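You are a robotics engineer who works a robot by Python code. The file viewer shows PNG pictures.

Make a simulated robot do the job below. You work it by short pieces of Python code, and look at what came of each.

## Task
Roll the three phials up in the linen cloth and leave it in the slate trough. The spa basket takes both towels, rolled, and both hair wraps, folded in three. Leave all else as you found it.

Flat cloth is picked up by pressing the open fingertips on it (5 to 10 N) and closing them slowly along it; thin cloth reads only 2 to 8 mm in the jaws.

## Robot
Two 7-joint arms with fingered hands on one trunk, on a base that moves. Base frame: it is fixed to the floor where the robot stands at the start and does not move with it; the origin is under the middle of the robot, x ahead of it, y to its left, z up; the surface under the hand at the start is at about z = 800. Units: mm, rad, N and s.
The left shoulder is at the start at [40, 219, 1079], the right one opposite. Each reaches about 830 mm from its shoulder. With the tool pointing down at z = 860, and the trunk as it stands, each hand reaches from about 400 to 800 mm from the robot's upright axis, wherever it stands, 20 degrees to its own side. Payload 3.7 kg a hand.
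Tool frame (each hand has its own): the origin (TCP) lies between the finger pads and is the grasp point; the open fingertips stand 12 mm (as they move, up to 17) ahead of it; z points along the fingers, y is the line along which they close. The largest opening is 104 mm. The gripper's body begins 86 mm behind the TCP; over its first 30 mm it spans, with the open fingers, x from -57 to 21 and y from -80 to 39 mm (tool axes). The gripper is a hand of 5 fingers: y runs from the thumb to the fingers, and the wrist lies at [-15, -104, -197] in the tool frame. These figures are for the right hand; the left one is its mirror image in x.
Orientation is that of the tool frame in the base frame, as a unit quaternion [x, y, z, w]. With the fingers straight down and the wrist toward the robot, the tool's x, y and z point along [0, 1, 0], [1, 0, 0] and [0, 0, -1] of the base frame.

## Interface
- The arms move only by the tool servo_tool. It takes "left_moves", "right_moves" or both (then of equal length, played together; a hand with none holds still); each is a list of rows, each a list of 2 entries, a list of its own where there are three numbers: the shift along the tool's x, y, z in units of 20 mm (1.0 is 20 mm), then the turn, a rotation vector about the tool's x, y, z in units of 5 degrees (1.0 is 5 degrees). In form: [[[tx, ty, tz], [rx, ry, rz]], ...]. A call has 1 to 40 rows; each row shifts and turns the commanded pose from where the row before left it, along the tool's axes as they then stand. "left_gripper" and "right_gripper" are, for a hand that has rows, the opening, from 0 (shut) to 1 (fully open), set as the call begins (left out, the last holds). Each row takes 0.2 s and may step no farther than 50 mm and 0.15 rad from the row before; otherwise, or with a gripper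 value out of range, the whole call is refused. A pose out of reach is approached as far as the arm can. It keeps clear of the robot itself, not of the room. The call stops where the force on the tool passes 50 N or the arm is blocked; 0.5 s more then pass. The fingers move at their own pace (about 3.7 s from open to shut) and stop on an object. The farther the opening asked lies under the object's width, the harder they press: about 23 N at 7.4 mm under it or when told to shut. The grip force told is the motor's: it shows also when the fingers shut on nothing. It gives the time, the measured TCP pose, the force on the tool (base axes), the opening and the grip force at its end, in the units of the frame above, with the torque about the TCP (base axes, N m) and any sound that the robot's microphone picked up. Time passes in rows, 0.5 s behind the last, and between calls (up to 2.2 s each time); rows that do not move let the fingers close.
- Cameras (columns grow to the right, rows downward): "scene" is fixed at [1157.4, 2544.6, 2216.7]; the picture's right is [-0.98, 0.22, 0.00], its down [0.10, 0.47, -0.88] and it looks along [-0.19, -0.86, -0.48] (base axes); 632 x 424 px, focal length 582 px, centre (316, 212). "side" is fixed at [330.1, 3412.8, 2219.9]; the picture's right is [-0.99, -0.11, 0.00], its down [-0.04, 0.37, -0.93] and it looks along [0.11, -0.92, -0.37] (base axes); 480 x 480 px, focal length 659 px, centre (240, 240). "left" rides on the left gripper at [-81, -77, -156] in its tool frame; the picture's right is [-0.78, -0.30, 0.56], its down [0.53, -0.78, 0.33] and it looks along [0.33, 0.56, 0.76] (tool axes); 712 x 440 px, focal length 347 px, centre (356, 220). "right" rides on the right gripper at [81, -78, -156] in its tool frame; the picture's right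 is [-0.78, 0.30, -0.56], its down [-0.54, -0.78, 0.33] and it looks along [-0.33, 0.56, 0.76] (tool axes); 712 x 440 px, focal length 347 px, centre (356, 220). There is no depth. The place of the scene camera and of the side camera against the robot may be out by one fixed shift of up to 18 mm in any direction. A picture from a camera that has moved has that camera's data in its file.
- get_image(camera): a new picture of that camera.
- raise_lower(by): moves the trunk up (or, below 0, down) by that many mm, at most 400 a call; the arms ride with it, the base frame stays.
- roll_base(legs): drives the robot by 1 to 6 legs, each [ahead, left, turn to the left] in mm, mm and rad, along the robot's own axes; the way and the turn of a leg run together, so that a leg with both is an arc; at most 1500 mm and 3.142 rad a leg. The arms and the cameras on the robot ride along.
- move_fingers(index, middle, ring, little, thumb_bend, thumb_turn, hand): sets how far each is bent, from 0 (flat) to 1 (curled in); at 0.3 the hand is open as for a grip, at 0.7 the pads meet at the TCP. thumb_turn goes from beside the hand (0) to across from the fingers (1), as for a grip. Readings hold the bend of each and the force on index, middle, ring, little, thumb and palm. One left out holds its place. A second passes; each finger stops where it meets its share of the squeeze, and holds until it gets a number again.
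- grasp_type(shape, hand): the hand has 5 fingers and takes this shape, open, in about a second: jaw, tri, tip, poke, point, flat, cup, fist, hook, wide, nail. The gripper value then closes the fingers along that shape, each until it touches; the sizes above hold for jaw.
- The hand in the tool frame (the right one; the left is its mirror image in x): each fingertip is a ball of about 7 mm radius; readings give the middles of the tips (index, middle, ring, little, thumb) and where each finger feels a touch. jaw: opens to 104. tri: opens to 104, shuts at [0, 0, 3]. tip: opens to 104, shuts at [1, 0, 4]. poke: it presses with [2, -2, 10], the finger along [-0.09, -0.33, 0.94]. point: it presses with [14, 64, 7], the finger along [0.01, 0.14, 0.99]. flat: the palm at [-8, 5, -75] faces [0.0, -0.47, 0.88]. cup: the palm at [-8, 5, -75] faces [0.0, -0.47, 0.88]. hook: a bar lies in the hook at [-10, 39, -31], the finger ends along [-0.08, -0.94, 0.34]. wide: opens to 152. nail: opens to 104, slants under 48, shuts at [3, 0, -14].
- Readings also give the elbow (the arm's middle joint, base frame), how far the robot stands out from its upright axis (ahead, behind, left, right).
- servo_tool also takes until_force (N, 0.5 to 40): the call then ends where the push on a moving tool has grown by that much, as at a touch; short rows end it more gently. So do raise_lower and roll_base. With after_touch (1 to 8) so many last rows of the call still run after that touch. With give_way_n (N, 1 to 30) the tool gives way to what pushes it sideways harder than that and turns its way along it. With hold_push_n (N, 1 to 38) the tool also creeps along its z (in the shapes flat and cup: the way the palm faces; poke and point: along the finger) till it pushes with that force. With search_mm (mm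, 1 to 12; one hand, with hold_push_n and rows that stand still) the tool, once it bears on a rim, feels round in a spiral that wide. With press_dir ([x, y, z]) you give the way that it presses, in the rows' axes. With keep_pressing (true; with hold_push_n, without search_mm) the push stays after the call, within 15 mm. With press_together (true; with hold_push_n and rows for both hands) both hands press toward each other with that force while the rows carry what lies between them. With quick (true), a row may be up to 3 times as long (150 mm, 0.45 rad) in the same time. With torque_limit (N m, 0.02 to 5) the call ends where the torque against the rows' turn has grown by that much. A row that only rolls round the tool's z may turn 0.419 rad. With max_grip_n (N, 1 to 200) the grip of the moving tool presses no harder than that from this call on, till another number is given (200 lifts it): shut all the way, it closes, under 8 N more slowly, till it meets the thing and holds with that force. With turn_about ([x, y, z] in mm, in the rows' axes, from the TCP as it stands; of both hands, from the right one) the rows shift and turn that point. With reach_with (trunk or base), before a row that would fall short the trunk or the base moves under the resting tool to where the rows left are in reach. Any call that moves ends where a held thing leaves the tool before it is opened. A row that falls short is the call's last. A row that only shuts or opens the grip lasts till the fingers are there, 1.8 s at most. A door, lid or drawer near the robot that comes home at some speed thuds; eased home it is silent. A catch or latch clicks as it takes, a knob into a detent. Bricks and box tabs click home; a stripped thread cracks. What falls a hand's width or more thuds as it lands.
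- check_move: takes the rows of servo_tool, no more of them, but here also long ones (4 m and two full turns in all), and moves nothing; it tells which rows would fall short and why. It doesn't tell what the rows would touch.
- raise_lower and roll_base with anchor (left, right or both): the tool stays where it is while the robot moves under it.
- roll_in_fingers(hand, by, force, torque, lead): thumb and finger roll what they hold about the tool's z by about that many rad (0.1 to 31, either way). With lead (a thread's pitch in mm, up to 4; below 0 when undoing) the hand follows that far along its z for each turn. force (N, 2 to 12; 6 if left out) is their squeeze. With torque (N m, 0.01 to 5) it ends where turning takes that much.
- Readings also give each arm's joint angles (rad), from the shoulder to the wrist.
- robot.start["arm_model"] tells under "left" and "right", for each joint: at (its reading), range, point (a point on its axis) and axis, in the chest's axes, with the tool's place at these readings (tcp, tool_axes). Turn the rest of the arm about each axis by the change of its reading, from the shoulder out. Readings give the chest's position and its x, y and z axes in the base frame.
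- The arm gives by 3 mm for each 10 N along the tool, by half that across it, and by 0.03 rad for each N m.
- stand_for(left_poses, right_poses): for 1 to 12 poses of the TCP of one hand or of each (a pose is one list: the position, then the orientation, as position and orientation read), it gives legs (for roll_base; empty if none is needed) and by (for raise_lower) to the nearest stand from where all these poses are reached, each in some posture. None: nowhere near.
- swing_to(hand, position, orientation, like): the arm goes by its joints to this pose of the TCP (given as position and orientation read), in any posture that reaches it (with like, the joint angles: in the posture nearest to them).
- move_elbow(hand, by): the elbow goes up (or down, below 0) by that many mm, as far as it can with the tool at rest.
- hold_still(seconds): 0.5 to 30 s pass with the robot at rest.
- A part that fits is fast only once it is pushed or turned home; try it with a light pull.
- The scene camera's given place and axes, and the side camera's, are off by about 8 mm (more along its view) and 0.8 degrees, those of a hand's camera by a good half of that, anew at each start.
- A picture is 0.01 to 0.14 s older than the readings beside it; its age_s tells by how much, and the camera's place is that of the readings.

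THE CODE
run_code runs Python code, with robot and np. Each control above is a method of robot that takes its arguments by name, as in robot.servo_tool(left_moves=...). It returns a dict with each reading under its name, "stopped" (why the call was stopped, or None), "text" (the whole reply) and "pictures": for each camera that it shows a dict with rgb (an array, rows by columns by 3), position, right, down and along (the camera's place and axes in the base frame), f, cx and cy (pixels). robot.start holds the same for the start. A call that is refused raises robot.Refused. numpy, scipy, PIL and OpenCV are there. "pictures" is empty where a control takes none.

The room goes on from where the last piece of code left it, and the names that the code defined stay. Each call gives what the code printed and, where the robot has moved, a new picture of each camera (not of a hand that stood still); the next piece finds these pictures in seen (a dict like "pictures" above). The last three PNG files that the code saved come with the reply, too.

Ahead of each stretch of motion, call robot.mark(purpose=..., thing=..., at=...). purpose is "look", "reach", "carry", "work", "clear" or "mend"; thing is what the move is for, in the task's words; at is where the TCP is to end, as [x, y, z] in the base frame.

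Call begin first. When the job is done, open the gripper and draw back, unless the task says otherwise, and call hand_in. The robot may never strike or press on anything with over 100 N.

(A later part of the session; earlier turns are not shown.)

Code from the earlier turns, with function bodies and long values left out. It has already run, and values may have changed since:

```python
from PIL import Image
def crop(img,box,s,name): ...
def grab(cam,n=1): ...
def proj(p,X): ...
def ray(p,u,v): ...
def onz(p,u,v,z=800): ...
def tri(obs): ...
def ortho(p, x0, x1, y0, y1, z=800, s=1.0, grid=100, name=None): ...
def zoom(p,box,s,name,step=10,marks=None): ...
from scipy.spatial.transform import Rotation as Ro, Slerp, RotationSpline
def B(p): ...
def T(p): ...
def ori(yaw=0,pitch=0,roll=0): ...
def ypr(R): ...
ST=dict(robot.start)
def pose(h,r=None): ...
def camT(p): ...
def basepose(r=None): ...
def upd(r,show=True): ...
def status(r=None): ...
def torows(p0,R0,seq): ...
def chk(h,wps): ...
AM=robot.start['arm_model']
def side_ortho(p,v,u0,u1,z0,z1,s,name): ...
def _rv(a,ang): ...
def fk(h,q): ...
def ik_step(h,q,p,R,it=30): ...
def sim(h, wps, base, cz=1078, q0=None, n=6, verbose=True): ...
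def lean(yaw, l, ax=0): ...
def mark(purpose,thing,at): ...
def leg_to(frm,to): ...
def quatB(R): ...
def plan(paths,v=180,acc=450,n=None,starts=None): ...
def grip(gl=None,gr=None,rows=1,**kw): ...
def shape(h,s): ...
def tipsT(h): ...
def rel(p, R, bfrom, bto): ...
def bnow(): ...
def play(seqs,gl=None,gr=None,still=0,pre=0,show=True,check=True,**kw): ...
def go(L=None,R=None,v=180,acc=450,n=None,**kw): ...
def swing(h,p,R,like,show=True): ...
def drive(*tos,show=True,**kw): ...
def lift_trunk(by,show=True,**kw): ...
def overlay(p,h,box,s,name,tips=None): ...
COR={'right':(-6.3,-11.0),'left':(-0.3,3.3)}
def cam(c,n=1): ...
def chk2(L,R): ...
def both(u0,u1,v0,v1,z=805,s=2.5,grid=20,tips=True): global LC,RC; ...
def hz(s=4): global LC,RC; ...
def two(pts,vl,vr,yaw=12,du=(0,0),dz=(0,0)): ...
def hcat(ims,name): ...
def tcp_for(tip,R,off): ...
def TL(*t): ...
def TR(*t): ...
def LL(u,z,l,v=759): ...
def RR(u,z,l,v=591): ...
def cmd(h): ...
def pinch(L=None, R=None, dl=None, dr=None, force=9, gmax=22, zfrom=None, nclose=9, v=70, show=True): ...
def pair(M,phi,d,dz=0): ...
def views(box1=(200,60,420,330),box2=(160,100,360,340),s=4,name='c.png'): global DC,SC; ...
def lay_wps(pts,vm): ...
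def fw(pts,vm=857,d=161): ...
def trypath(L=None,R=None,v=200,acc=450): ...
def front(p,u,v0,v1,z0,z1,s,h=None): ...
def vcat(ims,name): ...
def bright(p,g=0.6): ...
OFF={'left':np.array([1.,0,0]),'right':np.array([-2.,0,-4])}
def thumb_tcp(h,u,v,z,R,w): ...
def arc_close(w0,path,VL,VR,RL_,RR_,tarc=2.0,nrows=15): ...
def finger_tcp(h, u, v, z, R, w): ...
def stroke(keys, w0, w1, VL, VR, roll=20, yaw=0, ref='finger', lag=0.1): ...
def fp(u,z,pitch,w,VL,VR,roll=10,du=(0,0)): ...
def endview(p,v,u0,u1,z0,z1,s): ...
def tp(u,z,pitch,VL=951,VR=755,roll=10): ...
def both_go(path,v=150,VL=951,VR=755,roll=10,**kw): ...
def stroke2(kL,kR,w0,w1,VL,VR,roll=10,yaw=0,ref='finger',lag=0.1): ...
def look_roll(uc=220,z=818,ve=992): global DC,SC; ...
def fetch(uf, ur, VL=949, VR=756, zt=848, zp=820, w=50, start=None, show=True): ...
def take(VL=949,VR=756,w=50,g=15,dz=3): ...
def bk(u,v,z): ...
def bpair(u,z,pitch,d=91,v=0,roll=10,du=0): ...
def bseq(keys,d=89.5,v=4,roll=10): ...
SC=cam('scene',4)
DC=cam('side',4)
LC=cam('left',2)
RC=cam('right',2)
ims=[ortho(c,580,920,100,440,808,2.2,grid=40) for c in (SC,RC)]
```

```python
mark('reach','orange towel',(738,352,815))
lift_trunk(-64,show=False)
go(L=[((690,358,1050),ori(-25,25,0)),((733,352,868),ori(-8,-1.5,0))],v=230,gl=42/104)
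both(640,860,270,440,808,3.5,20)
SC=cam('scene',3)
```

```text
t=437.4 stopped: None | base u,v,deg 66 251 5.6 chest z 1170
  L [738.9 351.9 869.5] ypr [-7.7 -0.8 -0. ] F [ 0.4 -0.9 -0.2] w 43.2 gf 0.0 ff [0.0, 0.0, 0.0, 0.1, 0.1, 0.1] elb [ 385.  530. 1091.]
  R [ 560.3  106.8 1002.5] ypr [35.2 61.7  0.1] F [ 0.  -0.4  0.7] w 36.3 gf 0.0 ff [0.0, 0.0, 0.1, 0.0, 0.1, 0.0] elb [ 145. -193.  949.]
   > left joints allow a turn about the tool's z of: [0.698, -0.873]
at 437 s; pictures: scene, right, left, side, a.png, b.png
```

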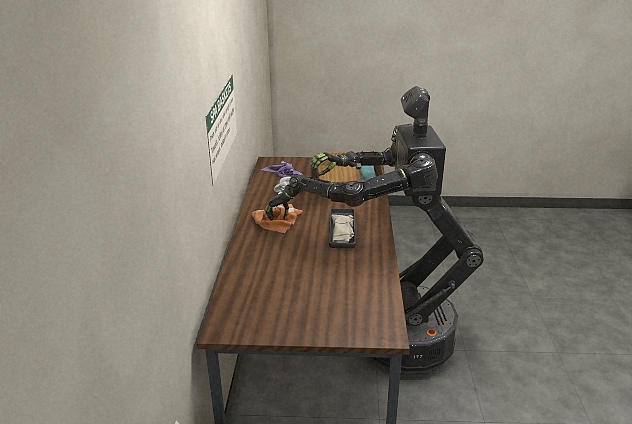

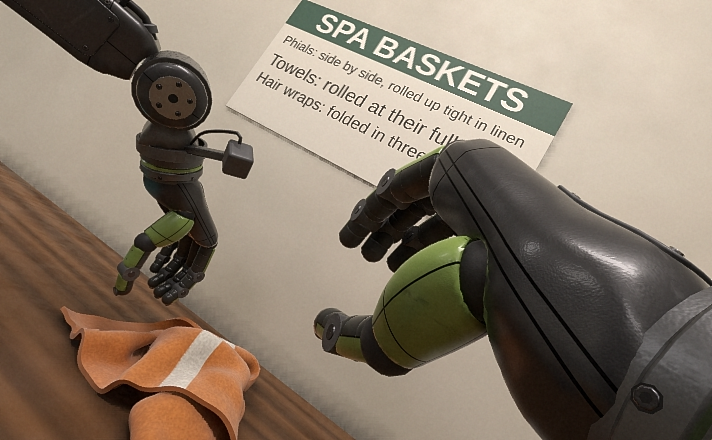

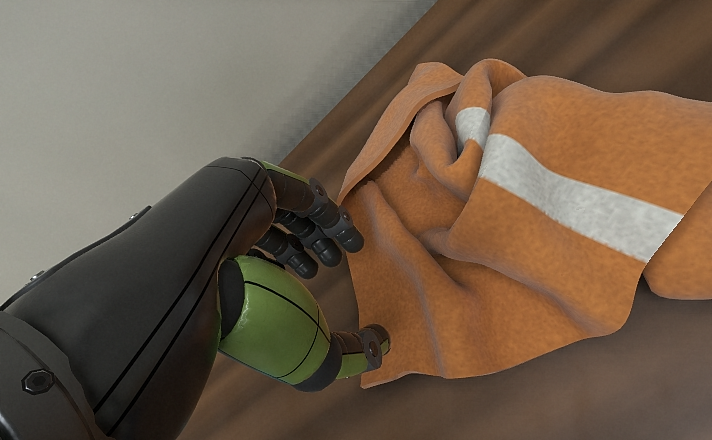

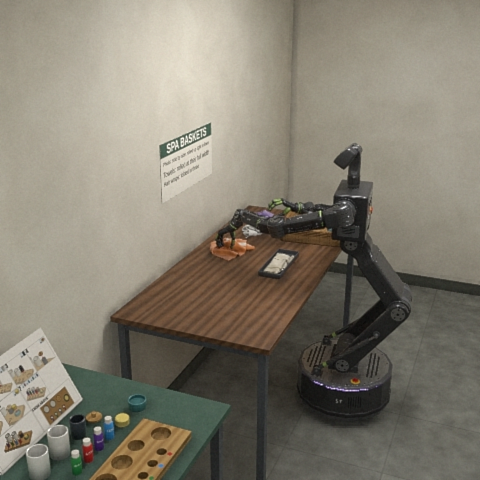

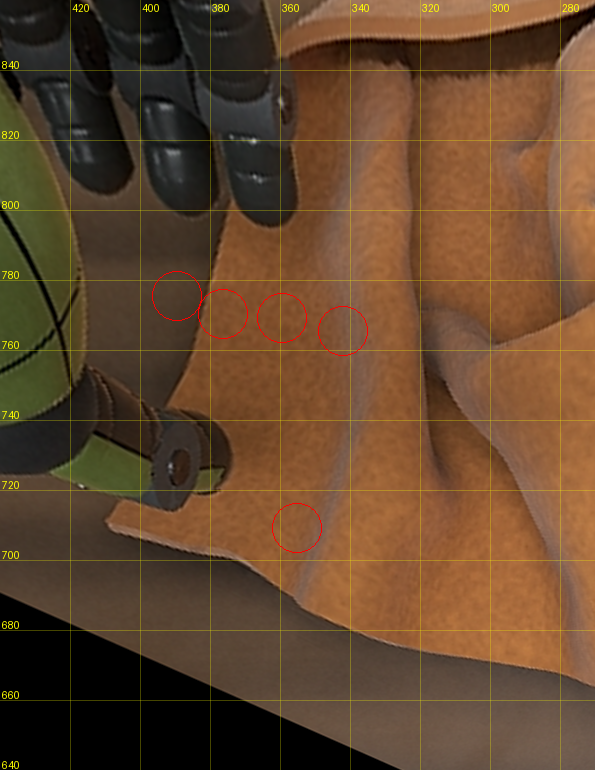

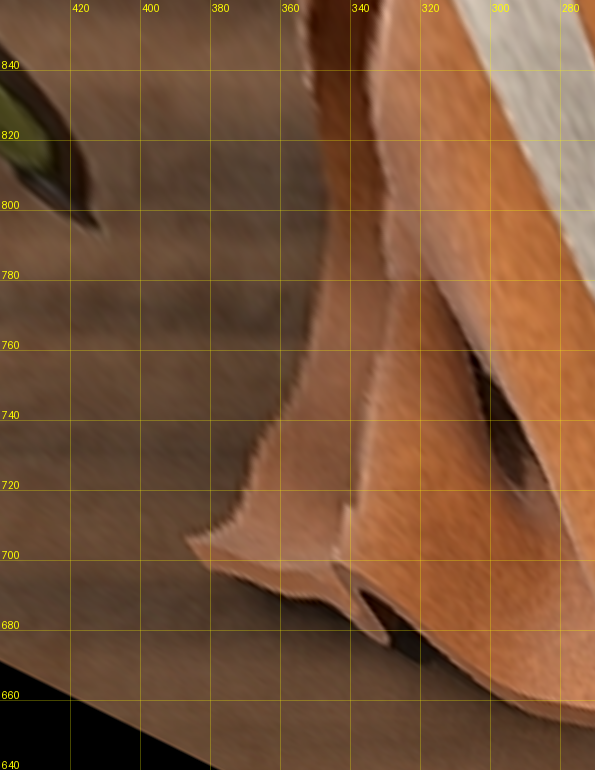

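```python
Rp=ori(-12,-1.5,0)
pinch(L=(np.array([746,364,819]),Rp),force=9,gmax=22,nclose=11)
print(ST['left_finger touches'] if 'left_finger touches' in ST else [k for k in ST if 'left' in k])
LC=cam('left');RC=cam('right')
zoom(LC,(250,150,520,400),3,'a.png',step=0);zoom(RC,(30,230,260,420),4,'b.png',step=0)
```

```text
t=441.1 stopped: None | base u,v,deg 66 251 5.6 chest z 1170
  L [748.1 363.1 818.1] ypr [-11.6  -0.2   0.1] F [-1.  -1.4  9.1] w 42.6 gf 0.0 ff [0.0, 0.1, 0.0, 0.0, 0.0, 0.1] elb [ 381.  510. 1068.]
  R [ 559.7  106.5 1002.6] ypr [35.3 61.7 -0.1] F [-0.  -0.2  0.9] w 36.3 gf 0.1 ff [0.0, 0.1, 0.0, 0.1, 0.1, 0.0] elb [ 146. -192.  949.]
   > left joints allow a turn about the tool's z of: [0.175, -0.698]
t=445.5 stopped: None | base u,v,deg 66 251 5.6 chest z 1170
  L [748.1 364.9 818.4] ypr [-11.4  -0.3   0.2] F [-0.1 -0.4  9. ] w 0.0 gf 22.3 ff [0.0, 0.1, 0.0, 0.0, 0.0, 0.0] elb [ 381.  510. 1068.]
  R [ 559.7  106.7 1002.7] ypr [35.3 61.7 -0.1] F [ 0.  -0.1  0.8] w 36.3 gf 0.0 ff [0.1, 0.0, 0.0, 0.1, 0.0, 0.0] elb [ 145. -193.  949.]
   > left joints allow a turn about the tool's z of: [0.175, -0.698]
left [[-7.4, 6.3, 3.5], [10.1, 6.7, 4.0], [27.1, -0.2, 0.1], [43.1, 1.1, -11.0], [0.9, -8.5, 3.6]]
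['left_position', 'left_orientation', 'left_force', 'left_wrist_torque', 'left_grip_width', 'left_grip_force', 'left_shape', 'left_bend', 'left_finger forces', 'left_fingertips', 'left_joint angles', 'left_elbow', 'trunk travel left (down, up)', 'left_mean force', "left joints allow a turn about the tool's z of", 'left_touch', 'stopped in row 5 (left hand)', 'stopped in row 9 (left hand)', 'stopped in row 6 (left hand)']
at 446 s; pictures: scene, left, side, a.png, b.png
```

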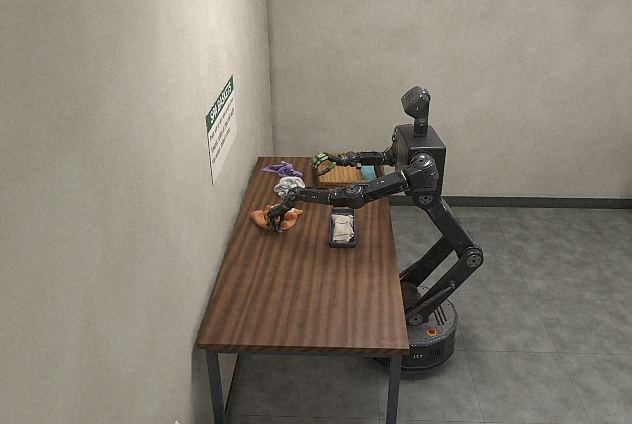

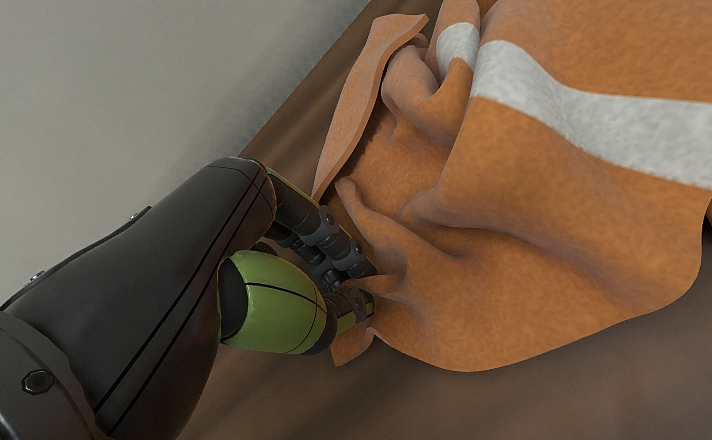

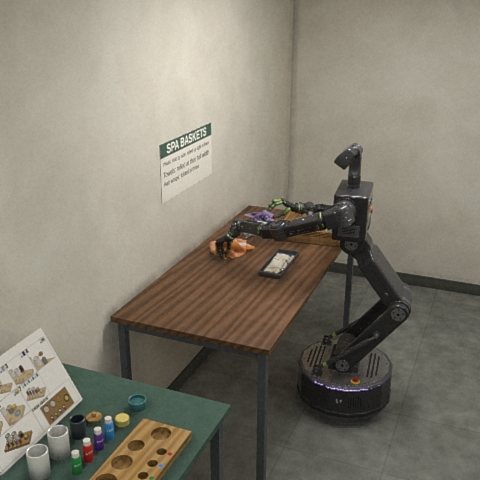

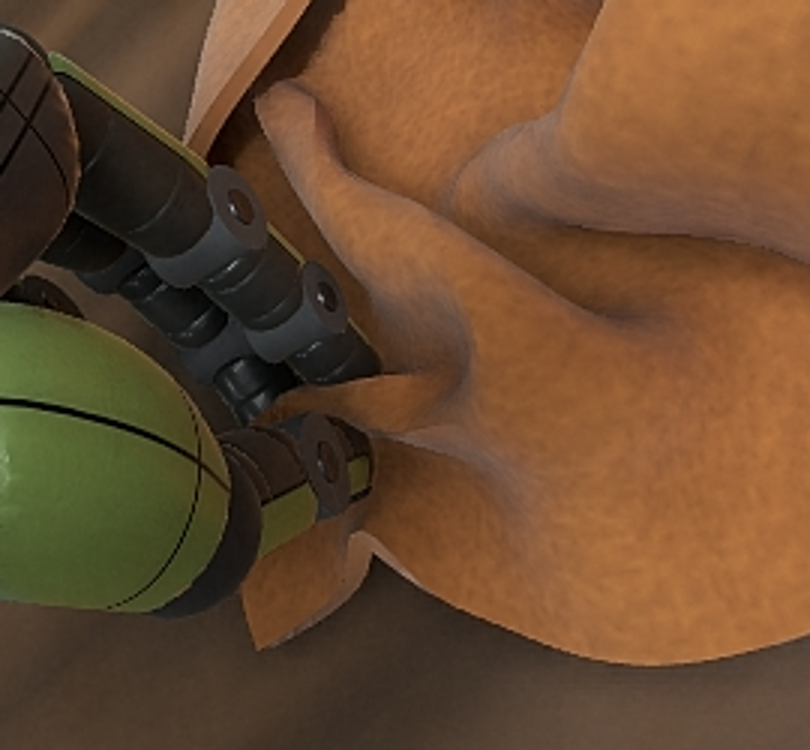

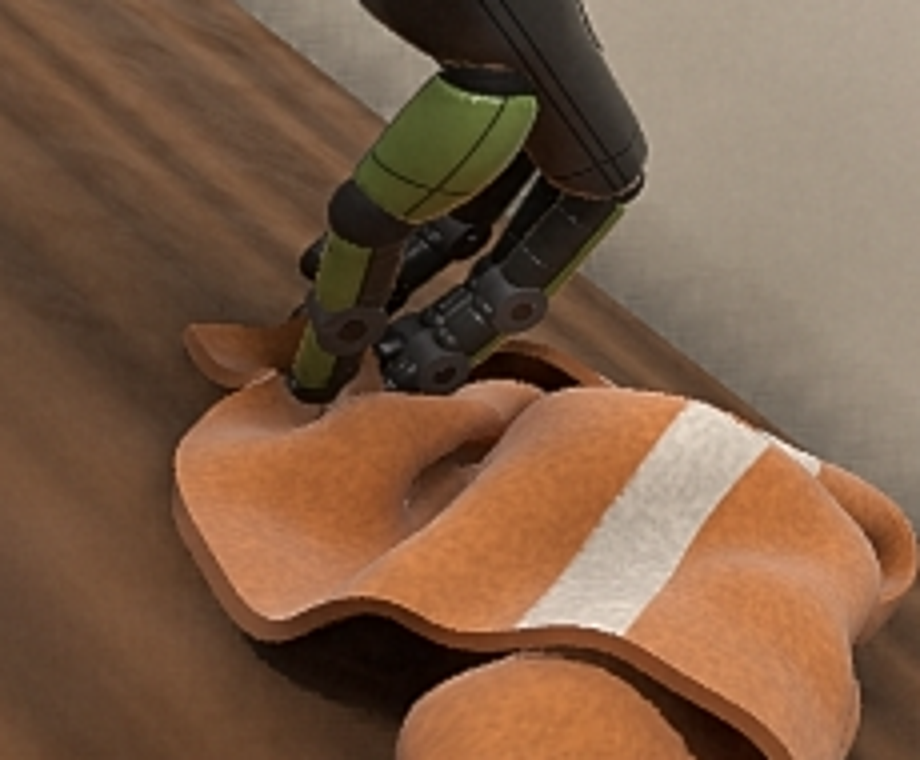

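```python
mark('work','orange towel',(635,350,1345))
go(L=[((746,364,860),ori(-12,0,0)),((730,362,950),ori(-18,10,0)),((700,358,1070),ori(-28,26,0))],v=130,acc=250)
print(ST['left_fingertips'])
views(box1=(200,90,400,270),box2=(170,140,330,290),s=4)
```

```text
t=448.6 stopped: None | base u,v,deg 66 251 5.6 chest z 1169
  L [ 694.8  357.4 1066.3] ypr [-27.9  26.7  -0. ] F [ 0.6 -0.9 -0.6] w 0.0 gf 21.7 ff [0.0, 0.1, 0.0, 0.0, 0.1, 0.0] elb [ 337.  657. 1124.]
  R [ 560.5  107.3 1002.6] ypr [35.2 61.6  0.1] F [ 0.  -0.1  0.6] w 36.3 gf 0.0 ff [0.0, 0.0, 0.0, 0.0, 0.0, 0.1] elb [ 145. -193.  950.]
   > left joints allow a turn about the tool's z of: [1.745, -2.618]
[[-7.2, 6.8, 5.1], [10.3, 6.6, 5.5], [27.1, -0.2, 0.1], [43.1, 1.1, -11.0], [1.0, -7.4, 2.7]]
at 452 s; pictures: scene, left, side, c.png
```

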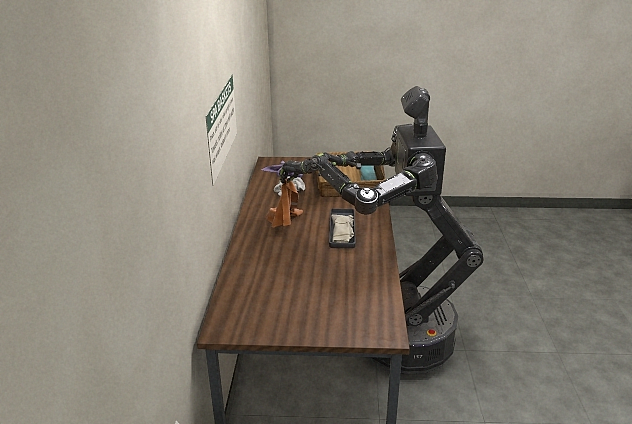

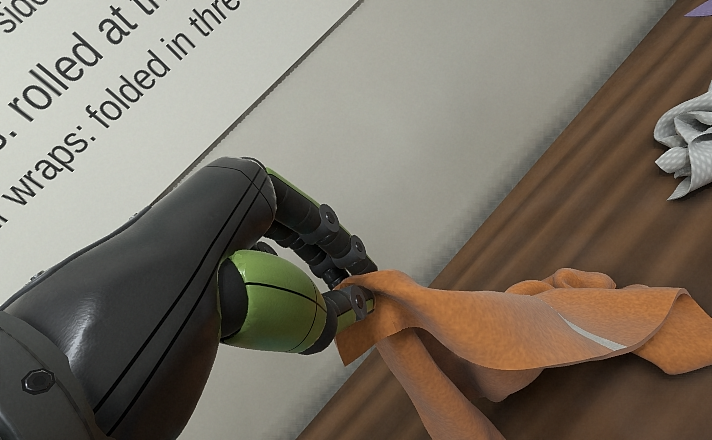

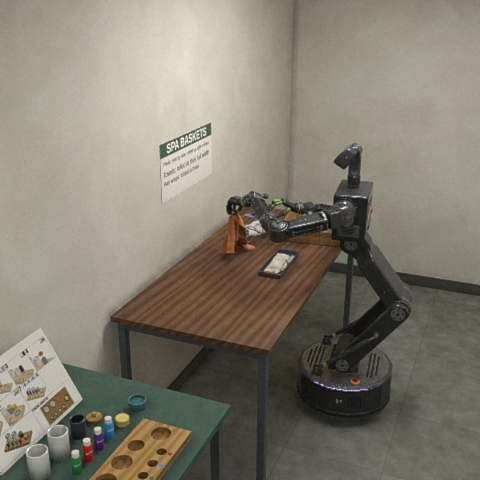

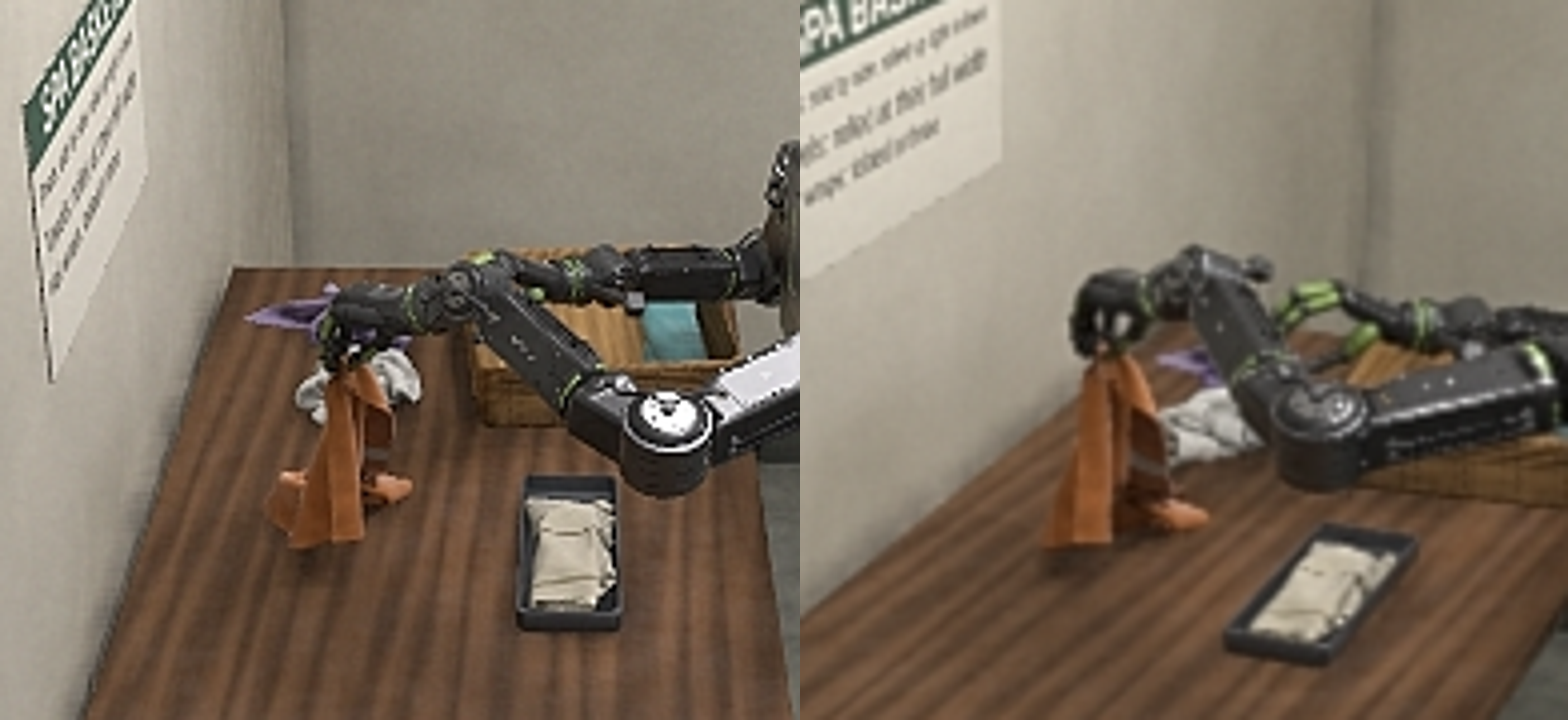

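```python
RC=cam('right',2); LC=cam('left',2)
hcat([zoom(SC,(255,165,315,240),10,None,step=10),zoom(DC,(210,200,270,270),10.7,None,step=10)],'a.png')
zoom(RC,(0,60,300,440),2.5,'b.png',step=20)
```

```text
at 452 s; pictures: a.png, b.png
```

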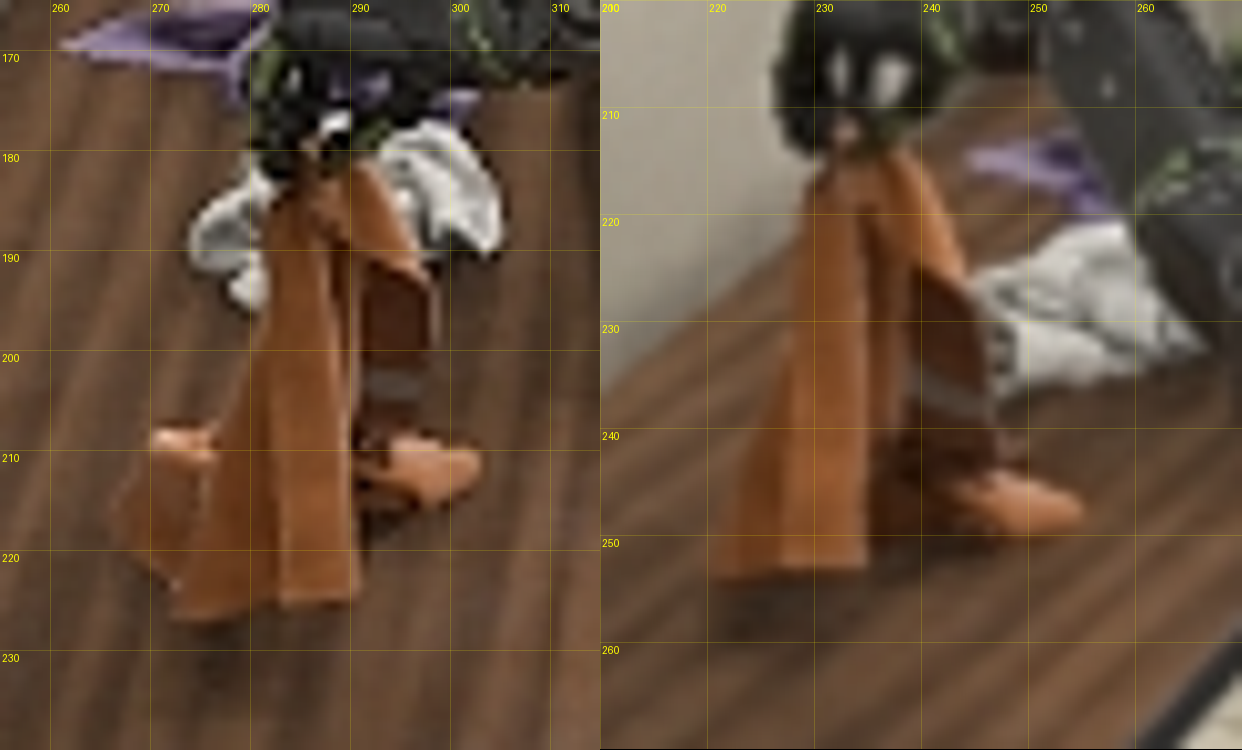

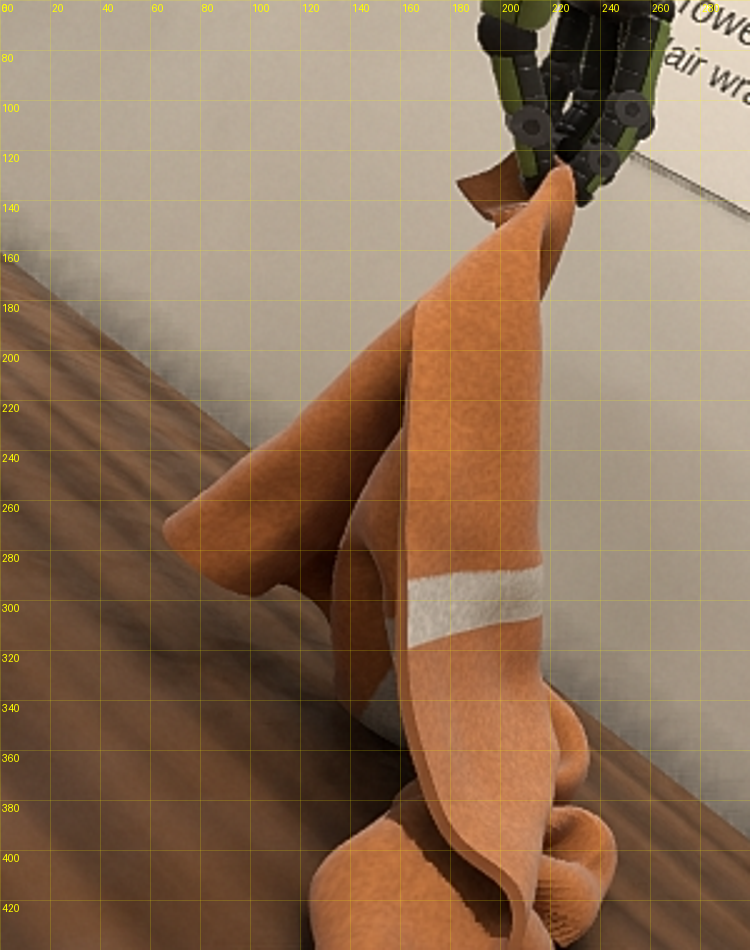

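```python
print(tri([(SC,283,225.5),(DC,227,253)]), tri([(SC,291,224.5),(DC,235,252.7),(RC,65,272)]), tri([(SC,272.5,227),(DC,220,254)]))
def shake(h,yaw,down=0,twist=90):
    # fingers point along yaw, tilted down; twist 90 = index on top
    R=ori(yaw,90-down,0); s=1 if h=='right' else -1
    best=None
    for sg in(1,-1):
        Q=R@Ro.from_euler('z',sg*twist,degrees=True).as_matrix()
        if (s*Q[2,0]>0)==(twist>=0): best=Q
    return best
print(shake('right',40,10).round(2))
b=(66,251,5.6)
for y in (-10,10):
    print('L',y); sim('left',[((660,380,1200),ori((y-28)/2,40,0)),((620,400,1345),ori(y,52,0))],b,cz=1170)
print('R'); sim('right',[((520,170,1080),shake('right',40,15,45)),((500,230,1140),shake('right',45,10,90)),((590,370,1130),shake('right',45,10,90))],b,cz=1170)
```

```text
(array([714.2, 340.3, 823.7]), [np.float64(7.480123727215366), np.float64(7.480123727215472)]) (array([664.8, 371.9, 850.1]), [np.float64(13.277482774183124), np.float64(13.358120214188114), np.float64(5.335722549726131)]) (array([768.8, 310.9, 797.4]), [np.float64(7.89012348277454), np.float64(7.8901234827741344)])
[[ 0.1  0.6  0.8]
 [ 0.1 -0.8  0.6]
 [ 1.   0.  -0.2]]
L -10
  err 0 0.00 q [ 1.47  0.68 -1.06  1.84  0.73 -0.98  0.8 ] margin 0.67 j4 elbow [ 322.  680. 1155.] wrist [ 469.  462. 1284.]
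  err 0 0.00 q [ 1.69  0.66 -0.97  1.9   0.65 -1.2   0.92] margin 0.61 j4 elbow [ 321.  677. 1215.] wrist [ 406.  453. 1384.]
L 10
  err 0 0.00 q [ 1.49  0.61 -1.09  1.88  0.54 -1.19  0.98] margin 0.64 j4 elbow [ 336.  663. 1159.] wrist [ 458.  427. 1284.]
  err 0 0.00 q [ 1.83  0.5  -1.14  1.88  0.42 -1.6   1.13] margin 0.40 j6 elbow [ 344.  633. 1253.] wrist [ 401.  377. 1384.]
R
  err 6 0.01 q [-0.14 -0.06 -0.11  2.49  0.12 -0.6   0.6 ] margin 0.02 j4 elbow [ 99.  55. 854.] wrist [ 319.   83. 1047.]
  err 38 0.10 q [ 0.33 -0.11 -0.59  2.49 -0.53 -1.57  1.66] margin 0.02 j4 elbow [238.  91. 878.] wrist [ 308.  180. 1149.]
  err 0 0.00 q [ 0.68 -0.12 -0.83  1.98 -0.57 -1.48  2.13] margin 0.28 j2 elbow [329. 109. 937.] wrist [ 377.  305. 1150.]
at 452 s; pictures: none, as the robot has not moved
```

```python
mark('carry','orange towel',(700,390,1350))
go(L=[((698,372,1200),ori(-19,40,0)),((700,390,1350),ori(-8,52,0))],v=130,acc=250,still=2)
print(ST['left_fingertips'])
SC=cam('scene',3); DC=cam('side',3); RC=cam('right',2)
hcat([zoom(SC,(250,100,330,240),6,None,step=10),zoom(DC,(200,140,280,270),6.46,None,step=10)],'a.png')
```

```text
t=455.4 stopped: None | base u,v,deg 66 251 5.6 chest z 1169
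  L [ 696.2  390.5 1349.8] ypr [-8.1 52.7  0.2] F [ 0.3 -0.8 -1.1] w 0.0 gf 21.5 ff [0.0, 0.0, 0.0, 0.0, 0.0, 0.0] elb [ 351.  636. 1213.]
  R [ 560.4  107.4 1002.6] ypr [35.2 61.6  0.1] F [ 0.2 -0.4  0.4] w 36.3 gf 0.0 ff [0.0, 0.0, 0.1, 0.0, 0.0, 0.0] elb [ 146. -194.  949.]
   > left joints allow a turn about the tool's z of: [1.92, -2.269]
[[-7.2, 6.8, 5.1], [10.3, 7.8, 5.1], [27.1, -0.2, 0.1], [43.1, 1.1, -11.0], [0.7, -6.4, 1.8]]
at 461 s; pictures: scene, left, side, a.png
```

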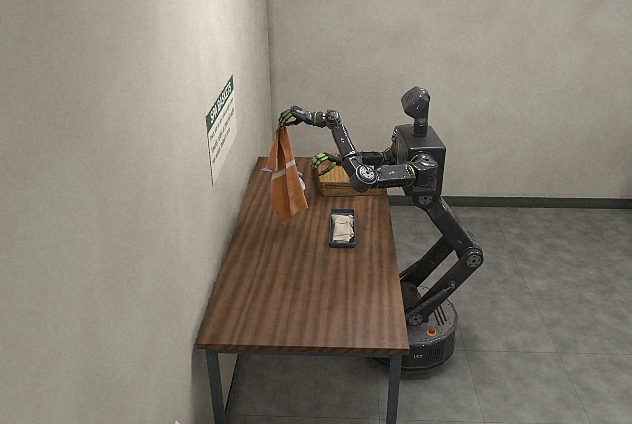

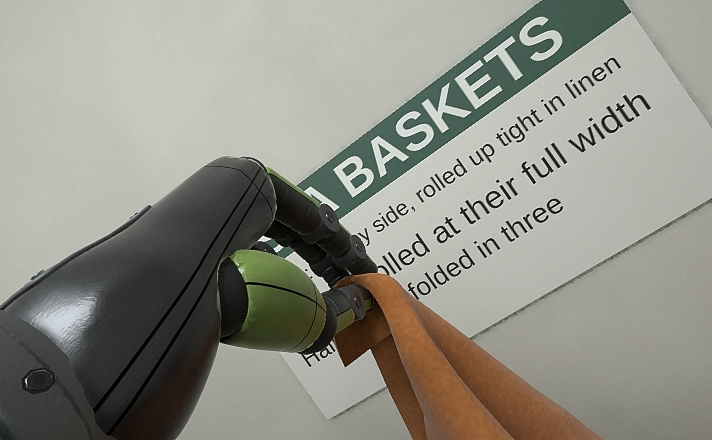

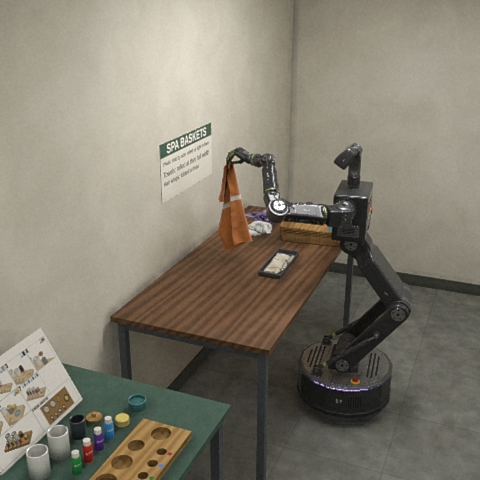

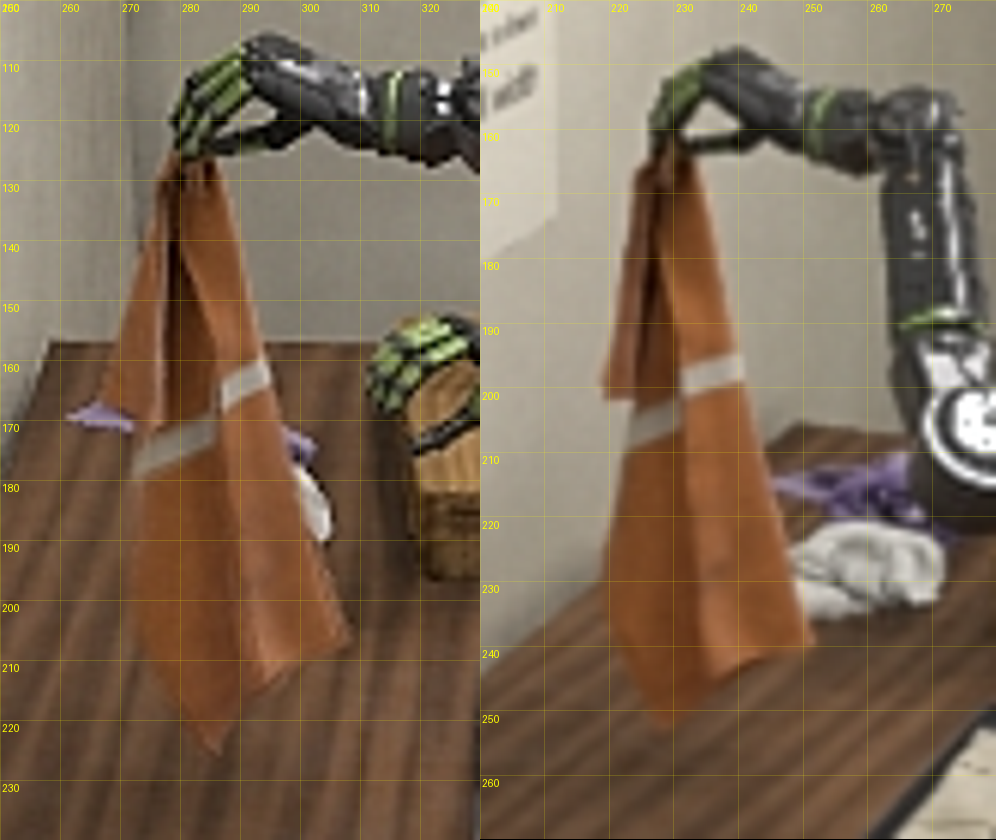

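```python
print('pinch',proj(SC,pose('left')[0]),proj(DC,pose('left')[0]))
for nm,a,b_ in(('B',(266,170),(217.5,202)),('fold',(277,171),(223.5,202)),('C',(286.5,226),(229.5,253.5)),('D1',(308.5,207),(252,240)),('D2',(294.5,213),(235,245.5))):
    print(nm,tri([(SC,*a),(DC,*b_)]))
zoom(RC,(0,0,440,440),2,'b.png',step=20)
```

```text
pinch [283.4 123.6] [225.  162.6]
B (array([ 793.1,  278.3, 1086.2]), [np.float64(7.385086941575563), np.float64(7.3850869415753495)])
fold (array([ 734.5,  334.4, 1109.4]), [np.float64(8.779724358895008), np.float64(8.77972435889505)])
C (array([696.5, 347.9, 826.2]), [np.float64(7.829055050303699), np.float64(7.829055050303662)])
D1 (array([594.9, 273. , 891.8]), [np.float64(7.9128447398057595), np.float64(7.912844739805923)])
D2 (array([660.4, 345.4, 886.4]), [np.float64(1.66432363242166), np.float64(1.664323632421635)])
at 461 s; pictures: b.png
```

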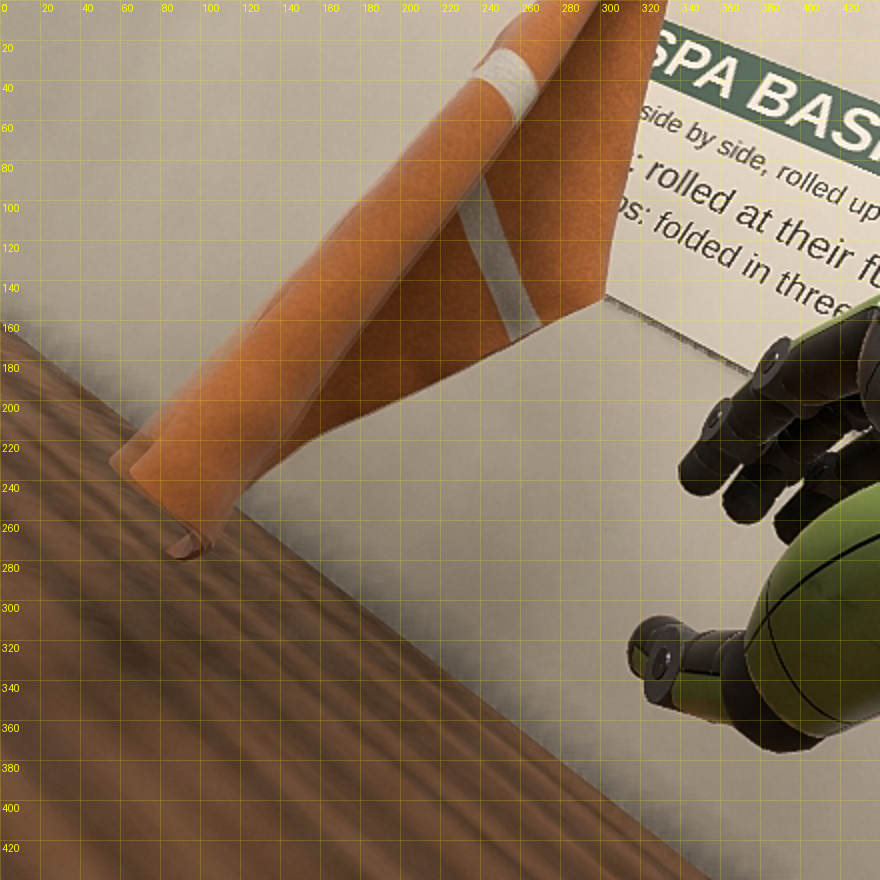

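```python
print(RC['position'])
for nm,o in(('stripe end',[(SC,271.5,178),(RC,262,167)]),('corner',[(SC,266,168),(RC,302,149)]),('corner alt',[(SC,277,171),(RC,302,149)]),('C',[(SC,286.5,226),(RC,90,278)]),('D1',[(SC,308.5,207),(RC,65,236)]),('D2',[(SC,294.5,213),(RC,55,230)])):
    X,e=tri(o); print(nm,X.round(),np.round(e),proj(DC,X).round(1))
SC=cam('scene',6); DC=cam('side',6); LC=cam('left',2)
hcat([zoom(SC,(258,115,308,190),12,None,step=0),zoom(DC,(208,155,253,222),13.4,None,step=0)],'a.png')
```

```text
[ 373.2   70.  1006.5]
stripe end [ 766.  319. 1056.] [1. 1.] [218.7 211.4]
corner [ 792.  302. 1104.] [4. 4.] [215.4 201.4]
corner alt [ 743.  278. 1086.] [11. 11.] [225.4 204.3]
C [700. 382. 843.] [7. 7.] [225.8 254.1]
D1 [596. 321. 910.] [1. 1.] [248.1 241.2]
D2 [649. 382. 898.] [12. 12.] [234.5 245.8]
at 462 s; pictures: a.png
```

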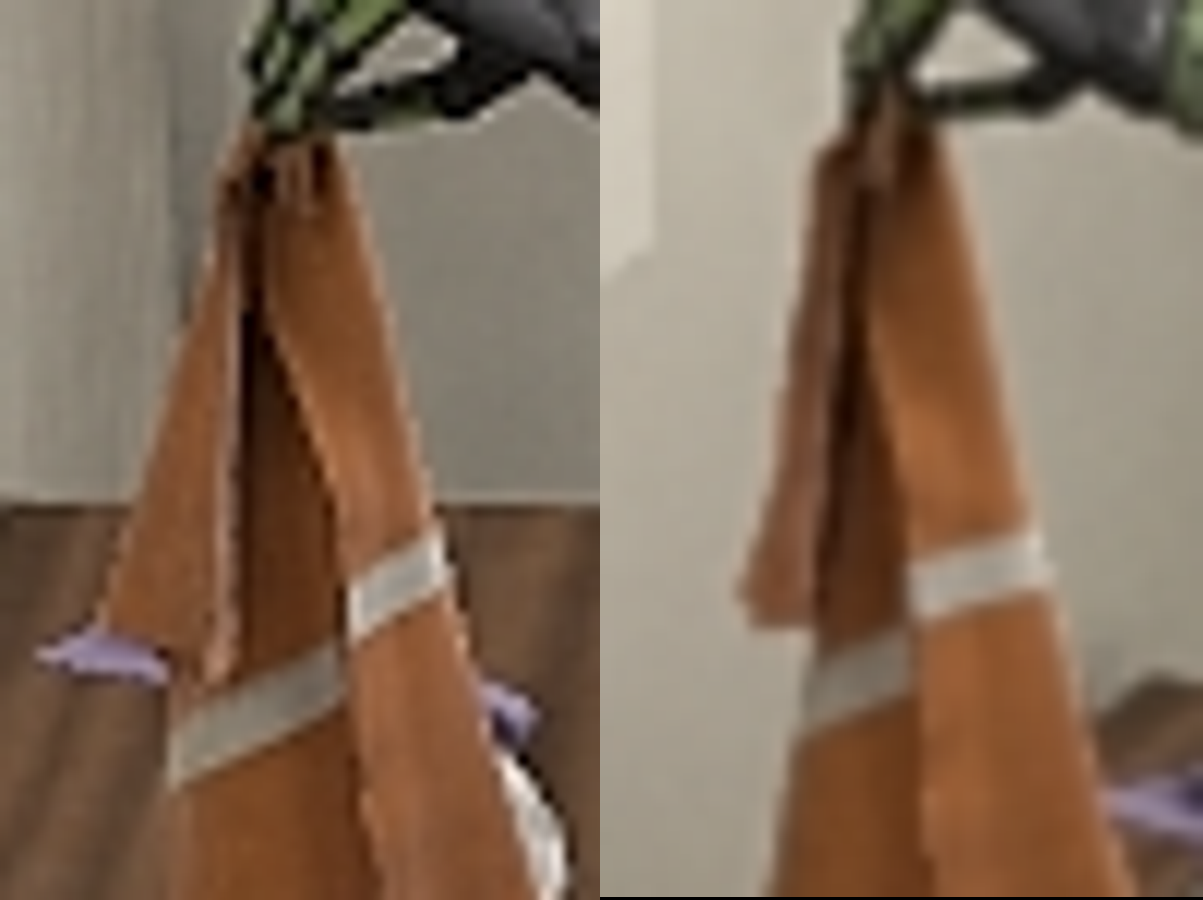

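```python
def inb(p,R,b=None):
    # pose given in the robot's own frame -> table frame
    b=b or (66,251,5.6); Q=Ro.from_euler('z',b[2],degrees=True).as_matrix()
    return Q@np.array(p,float)+[b[0],b[1],0],Q@R
def yl(yaw,ln,pitch=0,h='left'):
    # yaw, then lean so that the outer side of the hand goes up
    return ori(yaw,0,0)@Ro.from_euler('y',0,degrees=True).as_matrix()@Ro.from_euler('y',ln*(1 if h=='left' else -1),degrees=True).as_matrix()@(ori(0,0,0).T@ori(0,pitch,0))
print(yl(-170,70).round(2))
print(AM['left']['range'],AM['right']['range'])
```

```text
[[ 0.1 -1.   0.2]
 [-0.3 -0.2 -0.9]
 [ 0.9  0.  -0.3]]
[[-1.15192, 2.96706], [-0.40143, 2.56563], [-2.56563, 2.56563], [0.03491, 2.51327], [-2.86234, 2.86234], [-2.00713, 2.00713], [-3.00197, 3.00197]] [[-1.15192, 2.96706], [-0.40143, 2.56563], [-2.56563, 2.56563], [0.03491, 2.51327], [-2.86234, 2.86234], [-2.00713, 2.00713], [-3.00197, 3.00197]]
at 462 s; pictures: none, as the robot has not moved
```

```python
def Lp(z,l): return lean(z-90,l,z)   # left hand: opening toward heading z, leaned l that way
b=(66,251,5.6)
print((Lp(-80,70)).round(2))
for tx,ty,z,l in((430,0,-70,70),(430,0,-80,80),(470,40,-60,70),(400,-20,-85,70)):
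    print(tx,ty,z,l)
    w=[inb((560,80,1345),lean(-60,55,-15)),inb((490,40,1345),Lp(-25,62)),inb((tx,ty,1345),Lp(z,l))]
    sim('left',w,b,cz=1170)
    try: print(trypath(L=w)[:600])
    except Exception as e: print('E',e)
```

```text
[[ 0.1 -1.   0.2]
 [-0.3 -0.2 -0.9]
 [ 0.9 -0.  -0.3]]
430 0 -70 70
  err 0 0.00 q [ 1.79  0.75 -1.06  1.75  1.29 -0.83 -0.13] margin 0.77 j4 elbow [ 298.  696. 1234.] wrist [ 434.  501. 1406.]
  err 0 0.00 q [ 1.83  0.66 -0.95  1.65  1.87 -1.12 -1.21] margin 0.86 j4 elbow [ 314.  675. 1250.] wrist [ 427.  493. 1451.]
  err 0 0.00 q [ 1.59  0.39 -0.61  1.37  2.29 -1.51 -1.89] margin 0.50 j6 elbow [ 370.  608. 1192.] wrist [ 510.  501. 1427.]
N=22 every row is in reach
430 0 -80 80
  err 0 0.00 q [ 1.79  0.75 -1.06  1.75  1.29 -0.83 -0.13] margin 0.77 j4 elbow [ 298.  696. 1234.] wrist [ 434.  501. 1406.]
  err 0 0.00 q [ 1.83  0.66 -0.95  1.65  1.87 -1.12 -1.21] margin 0.86 j4 elbow [ 314.  675. 1250.] wrist [ 427.  493. 1451.]
  err 0 0.00 q [ 1.49  0.3  -0.49  1.29  2.36 -1.59 -2.08] margin 0.42 j6 elbow [ 380.  585. 1163.] wrist [ 543.  506. 1394.]
N=23 every row is in reach
470 40 -60 70
  err 0 0.00 q [ 1.79  0.75 -1.06  1.75  1.29 -0.83 -0.13] margin 0.77 j4 elbow [ 298.  696. 1234.] wrist [ 434.  501. 1406.]
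  err 0 0.00 q [ 1.83  0.66 -0.95  1.65  1.87 -1.12 -1.21] margin 0.86 j4 elbow [ 314.  675. 1250.] wrist [ 427.  493. 1451.]
  err 0 0.00 q [ 1.6   0.49 -0.63  1.35  2.24 -1.47 -1.88] margin 0.54 j6 elbow [ 354.  636. 1195.] wrist [ 510.  544. 1427.]
N=20 every row is in reach
400 -20 -85 70
  err 0 0.00 q [ 1.79  0.75 -1.06  1.75  1.29 -0.83 -0.13] margin 0.77 j4 elbow [ 298.  696. 1234.] wrist [ 434.  501. 1406.]
  err 0 0.00 q [ 1.83  0.66 -0.95  1.65  1.87 -1.12 -1.21] margin 0.86 j4 elbow [ 314.  675. 1250.] wrist [ 427.  493. 1451.]
  err 0 0.00 q [ 1.6   0.25 -0.59  1.24  2.4  -1.67 -1.98] margin 0.34 j6 elbow [ 385.  570. 1197.] wrist [ 536.  467. 1427.]
N=24 every row is in reach
at 462 s; pictures: scene, side
```

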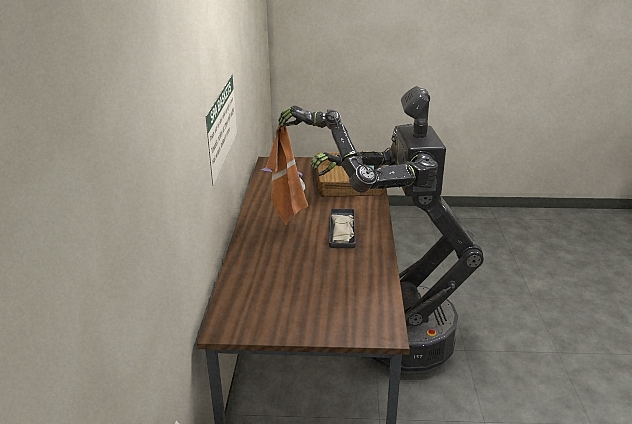

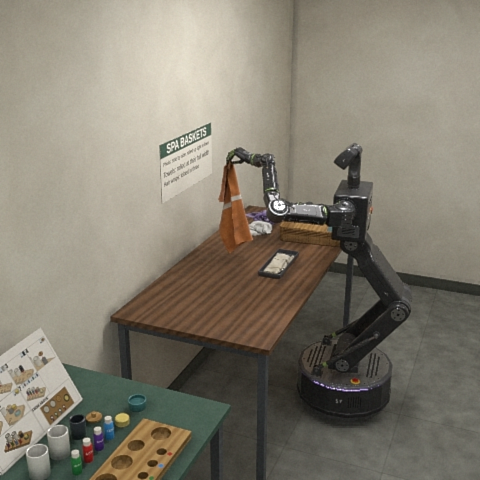

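```python
b2=(-230,858,0)
mark('carry','orange towel',(410,935,1350))
drive(b2)
print(ST['left_fingertips'])
wl=[inb((560,80,1345),lean(-60,55,-15),b2),inb((490,40,1345),Lp(-25,62),b2),inb((440,0,1345),Lp(-75,72),b2)]
wr=[inb((470,-230,1040),shake('right',50,22,30),b2),inb((465,-225,1090),shake('right',78,15,62),b2),inb((455,-190,1130),shake('right',100,8,90),b2)]
sim('right',wr+[inb((410,-30,1130),shake('right',110,8,90),b2)],b2,cz=1170)
print(trypath(L=wl,R=wr)[:800])
```

```text
t=465.9 stopped: None | base u,v,deg -241 870 0.0 chest z 1169
  L [ 400.4  946.3 1349.9] ypr [-13.7  52.9   0.1] F [ 0.4 -0.5 -0.8] w 0.0 gf 22.4 ff [0.0, 0.0, 0.1, 0.1, 0.0, 0.0] elb [  82. 1225. 1213.]
  R [ 237.1  678.6 1003. ] ypr [29.7 61.7 -0.2] F [ 0.  -0.1  0.7] w 36.3 gf 0.1 ff [0.0, 0.0, 0.1, 0.0, 0.1, 0.0] elb [-206.  420.  949.]
[[-7.2, 8.9, 4.4], [10.3, 7.8, 5.1], [27.1, -0.2, 0.1], [43.1, 1.1, -11.0], [0.7, -6.4, 1.8]]
  err 0 0.00 q [-0.15  1.13 -0.11  2.12  0.91  0.18  0.65] margin 0.40 j4 elbow [-192.  351. 1031.] wrist [  69.  485. 1023.]
  err 0 0.00 q [ 0.55  1.45 -0.79  2.    0.48  0.37  1.91] margin 0.52 j4 elbow [-152.  324. 1133.] wrist [ 109.  449. 1081.]
  err 0 0.01 q [ 1.77  1.36 -1.89  1.88 -0.    0.58  2.98] margin 0.02 j7 elbow [-106.  331. 1181.] wrist [ 156.  455. 1143.]
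  err 0 0.00 q [ 1.85  1.03 -2.    2.08  0.48  0.27  2.57] margin 0.43 j4 elbow [ -16.  374. 1211.] wrist [ 149.  607. 1143.]
N=22 every row is in reach
at 467 s; pictures: scene, right, left, side
```

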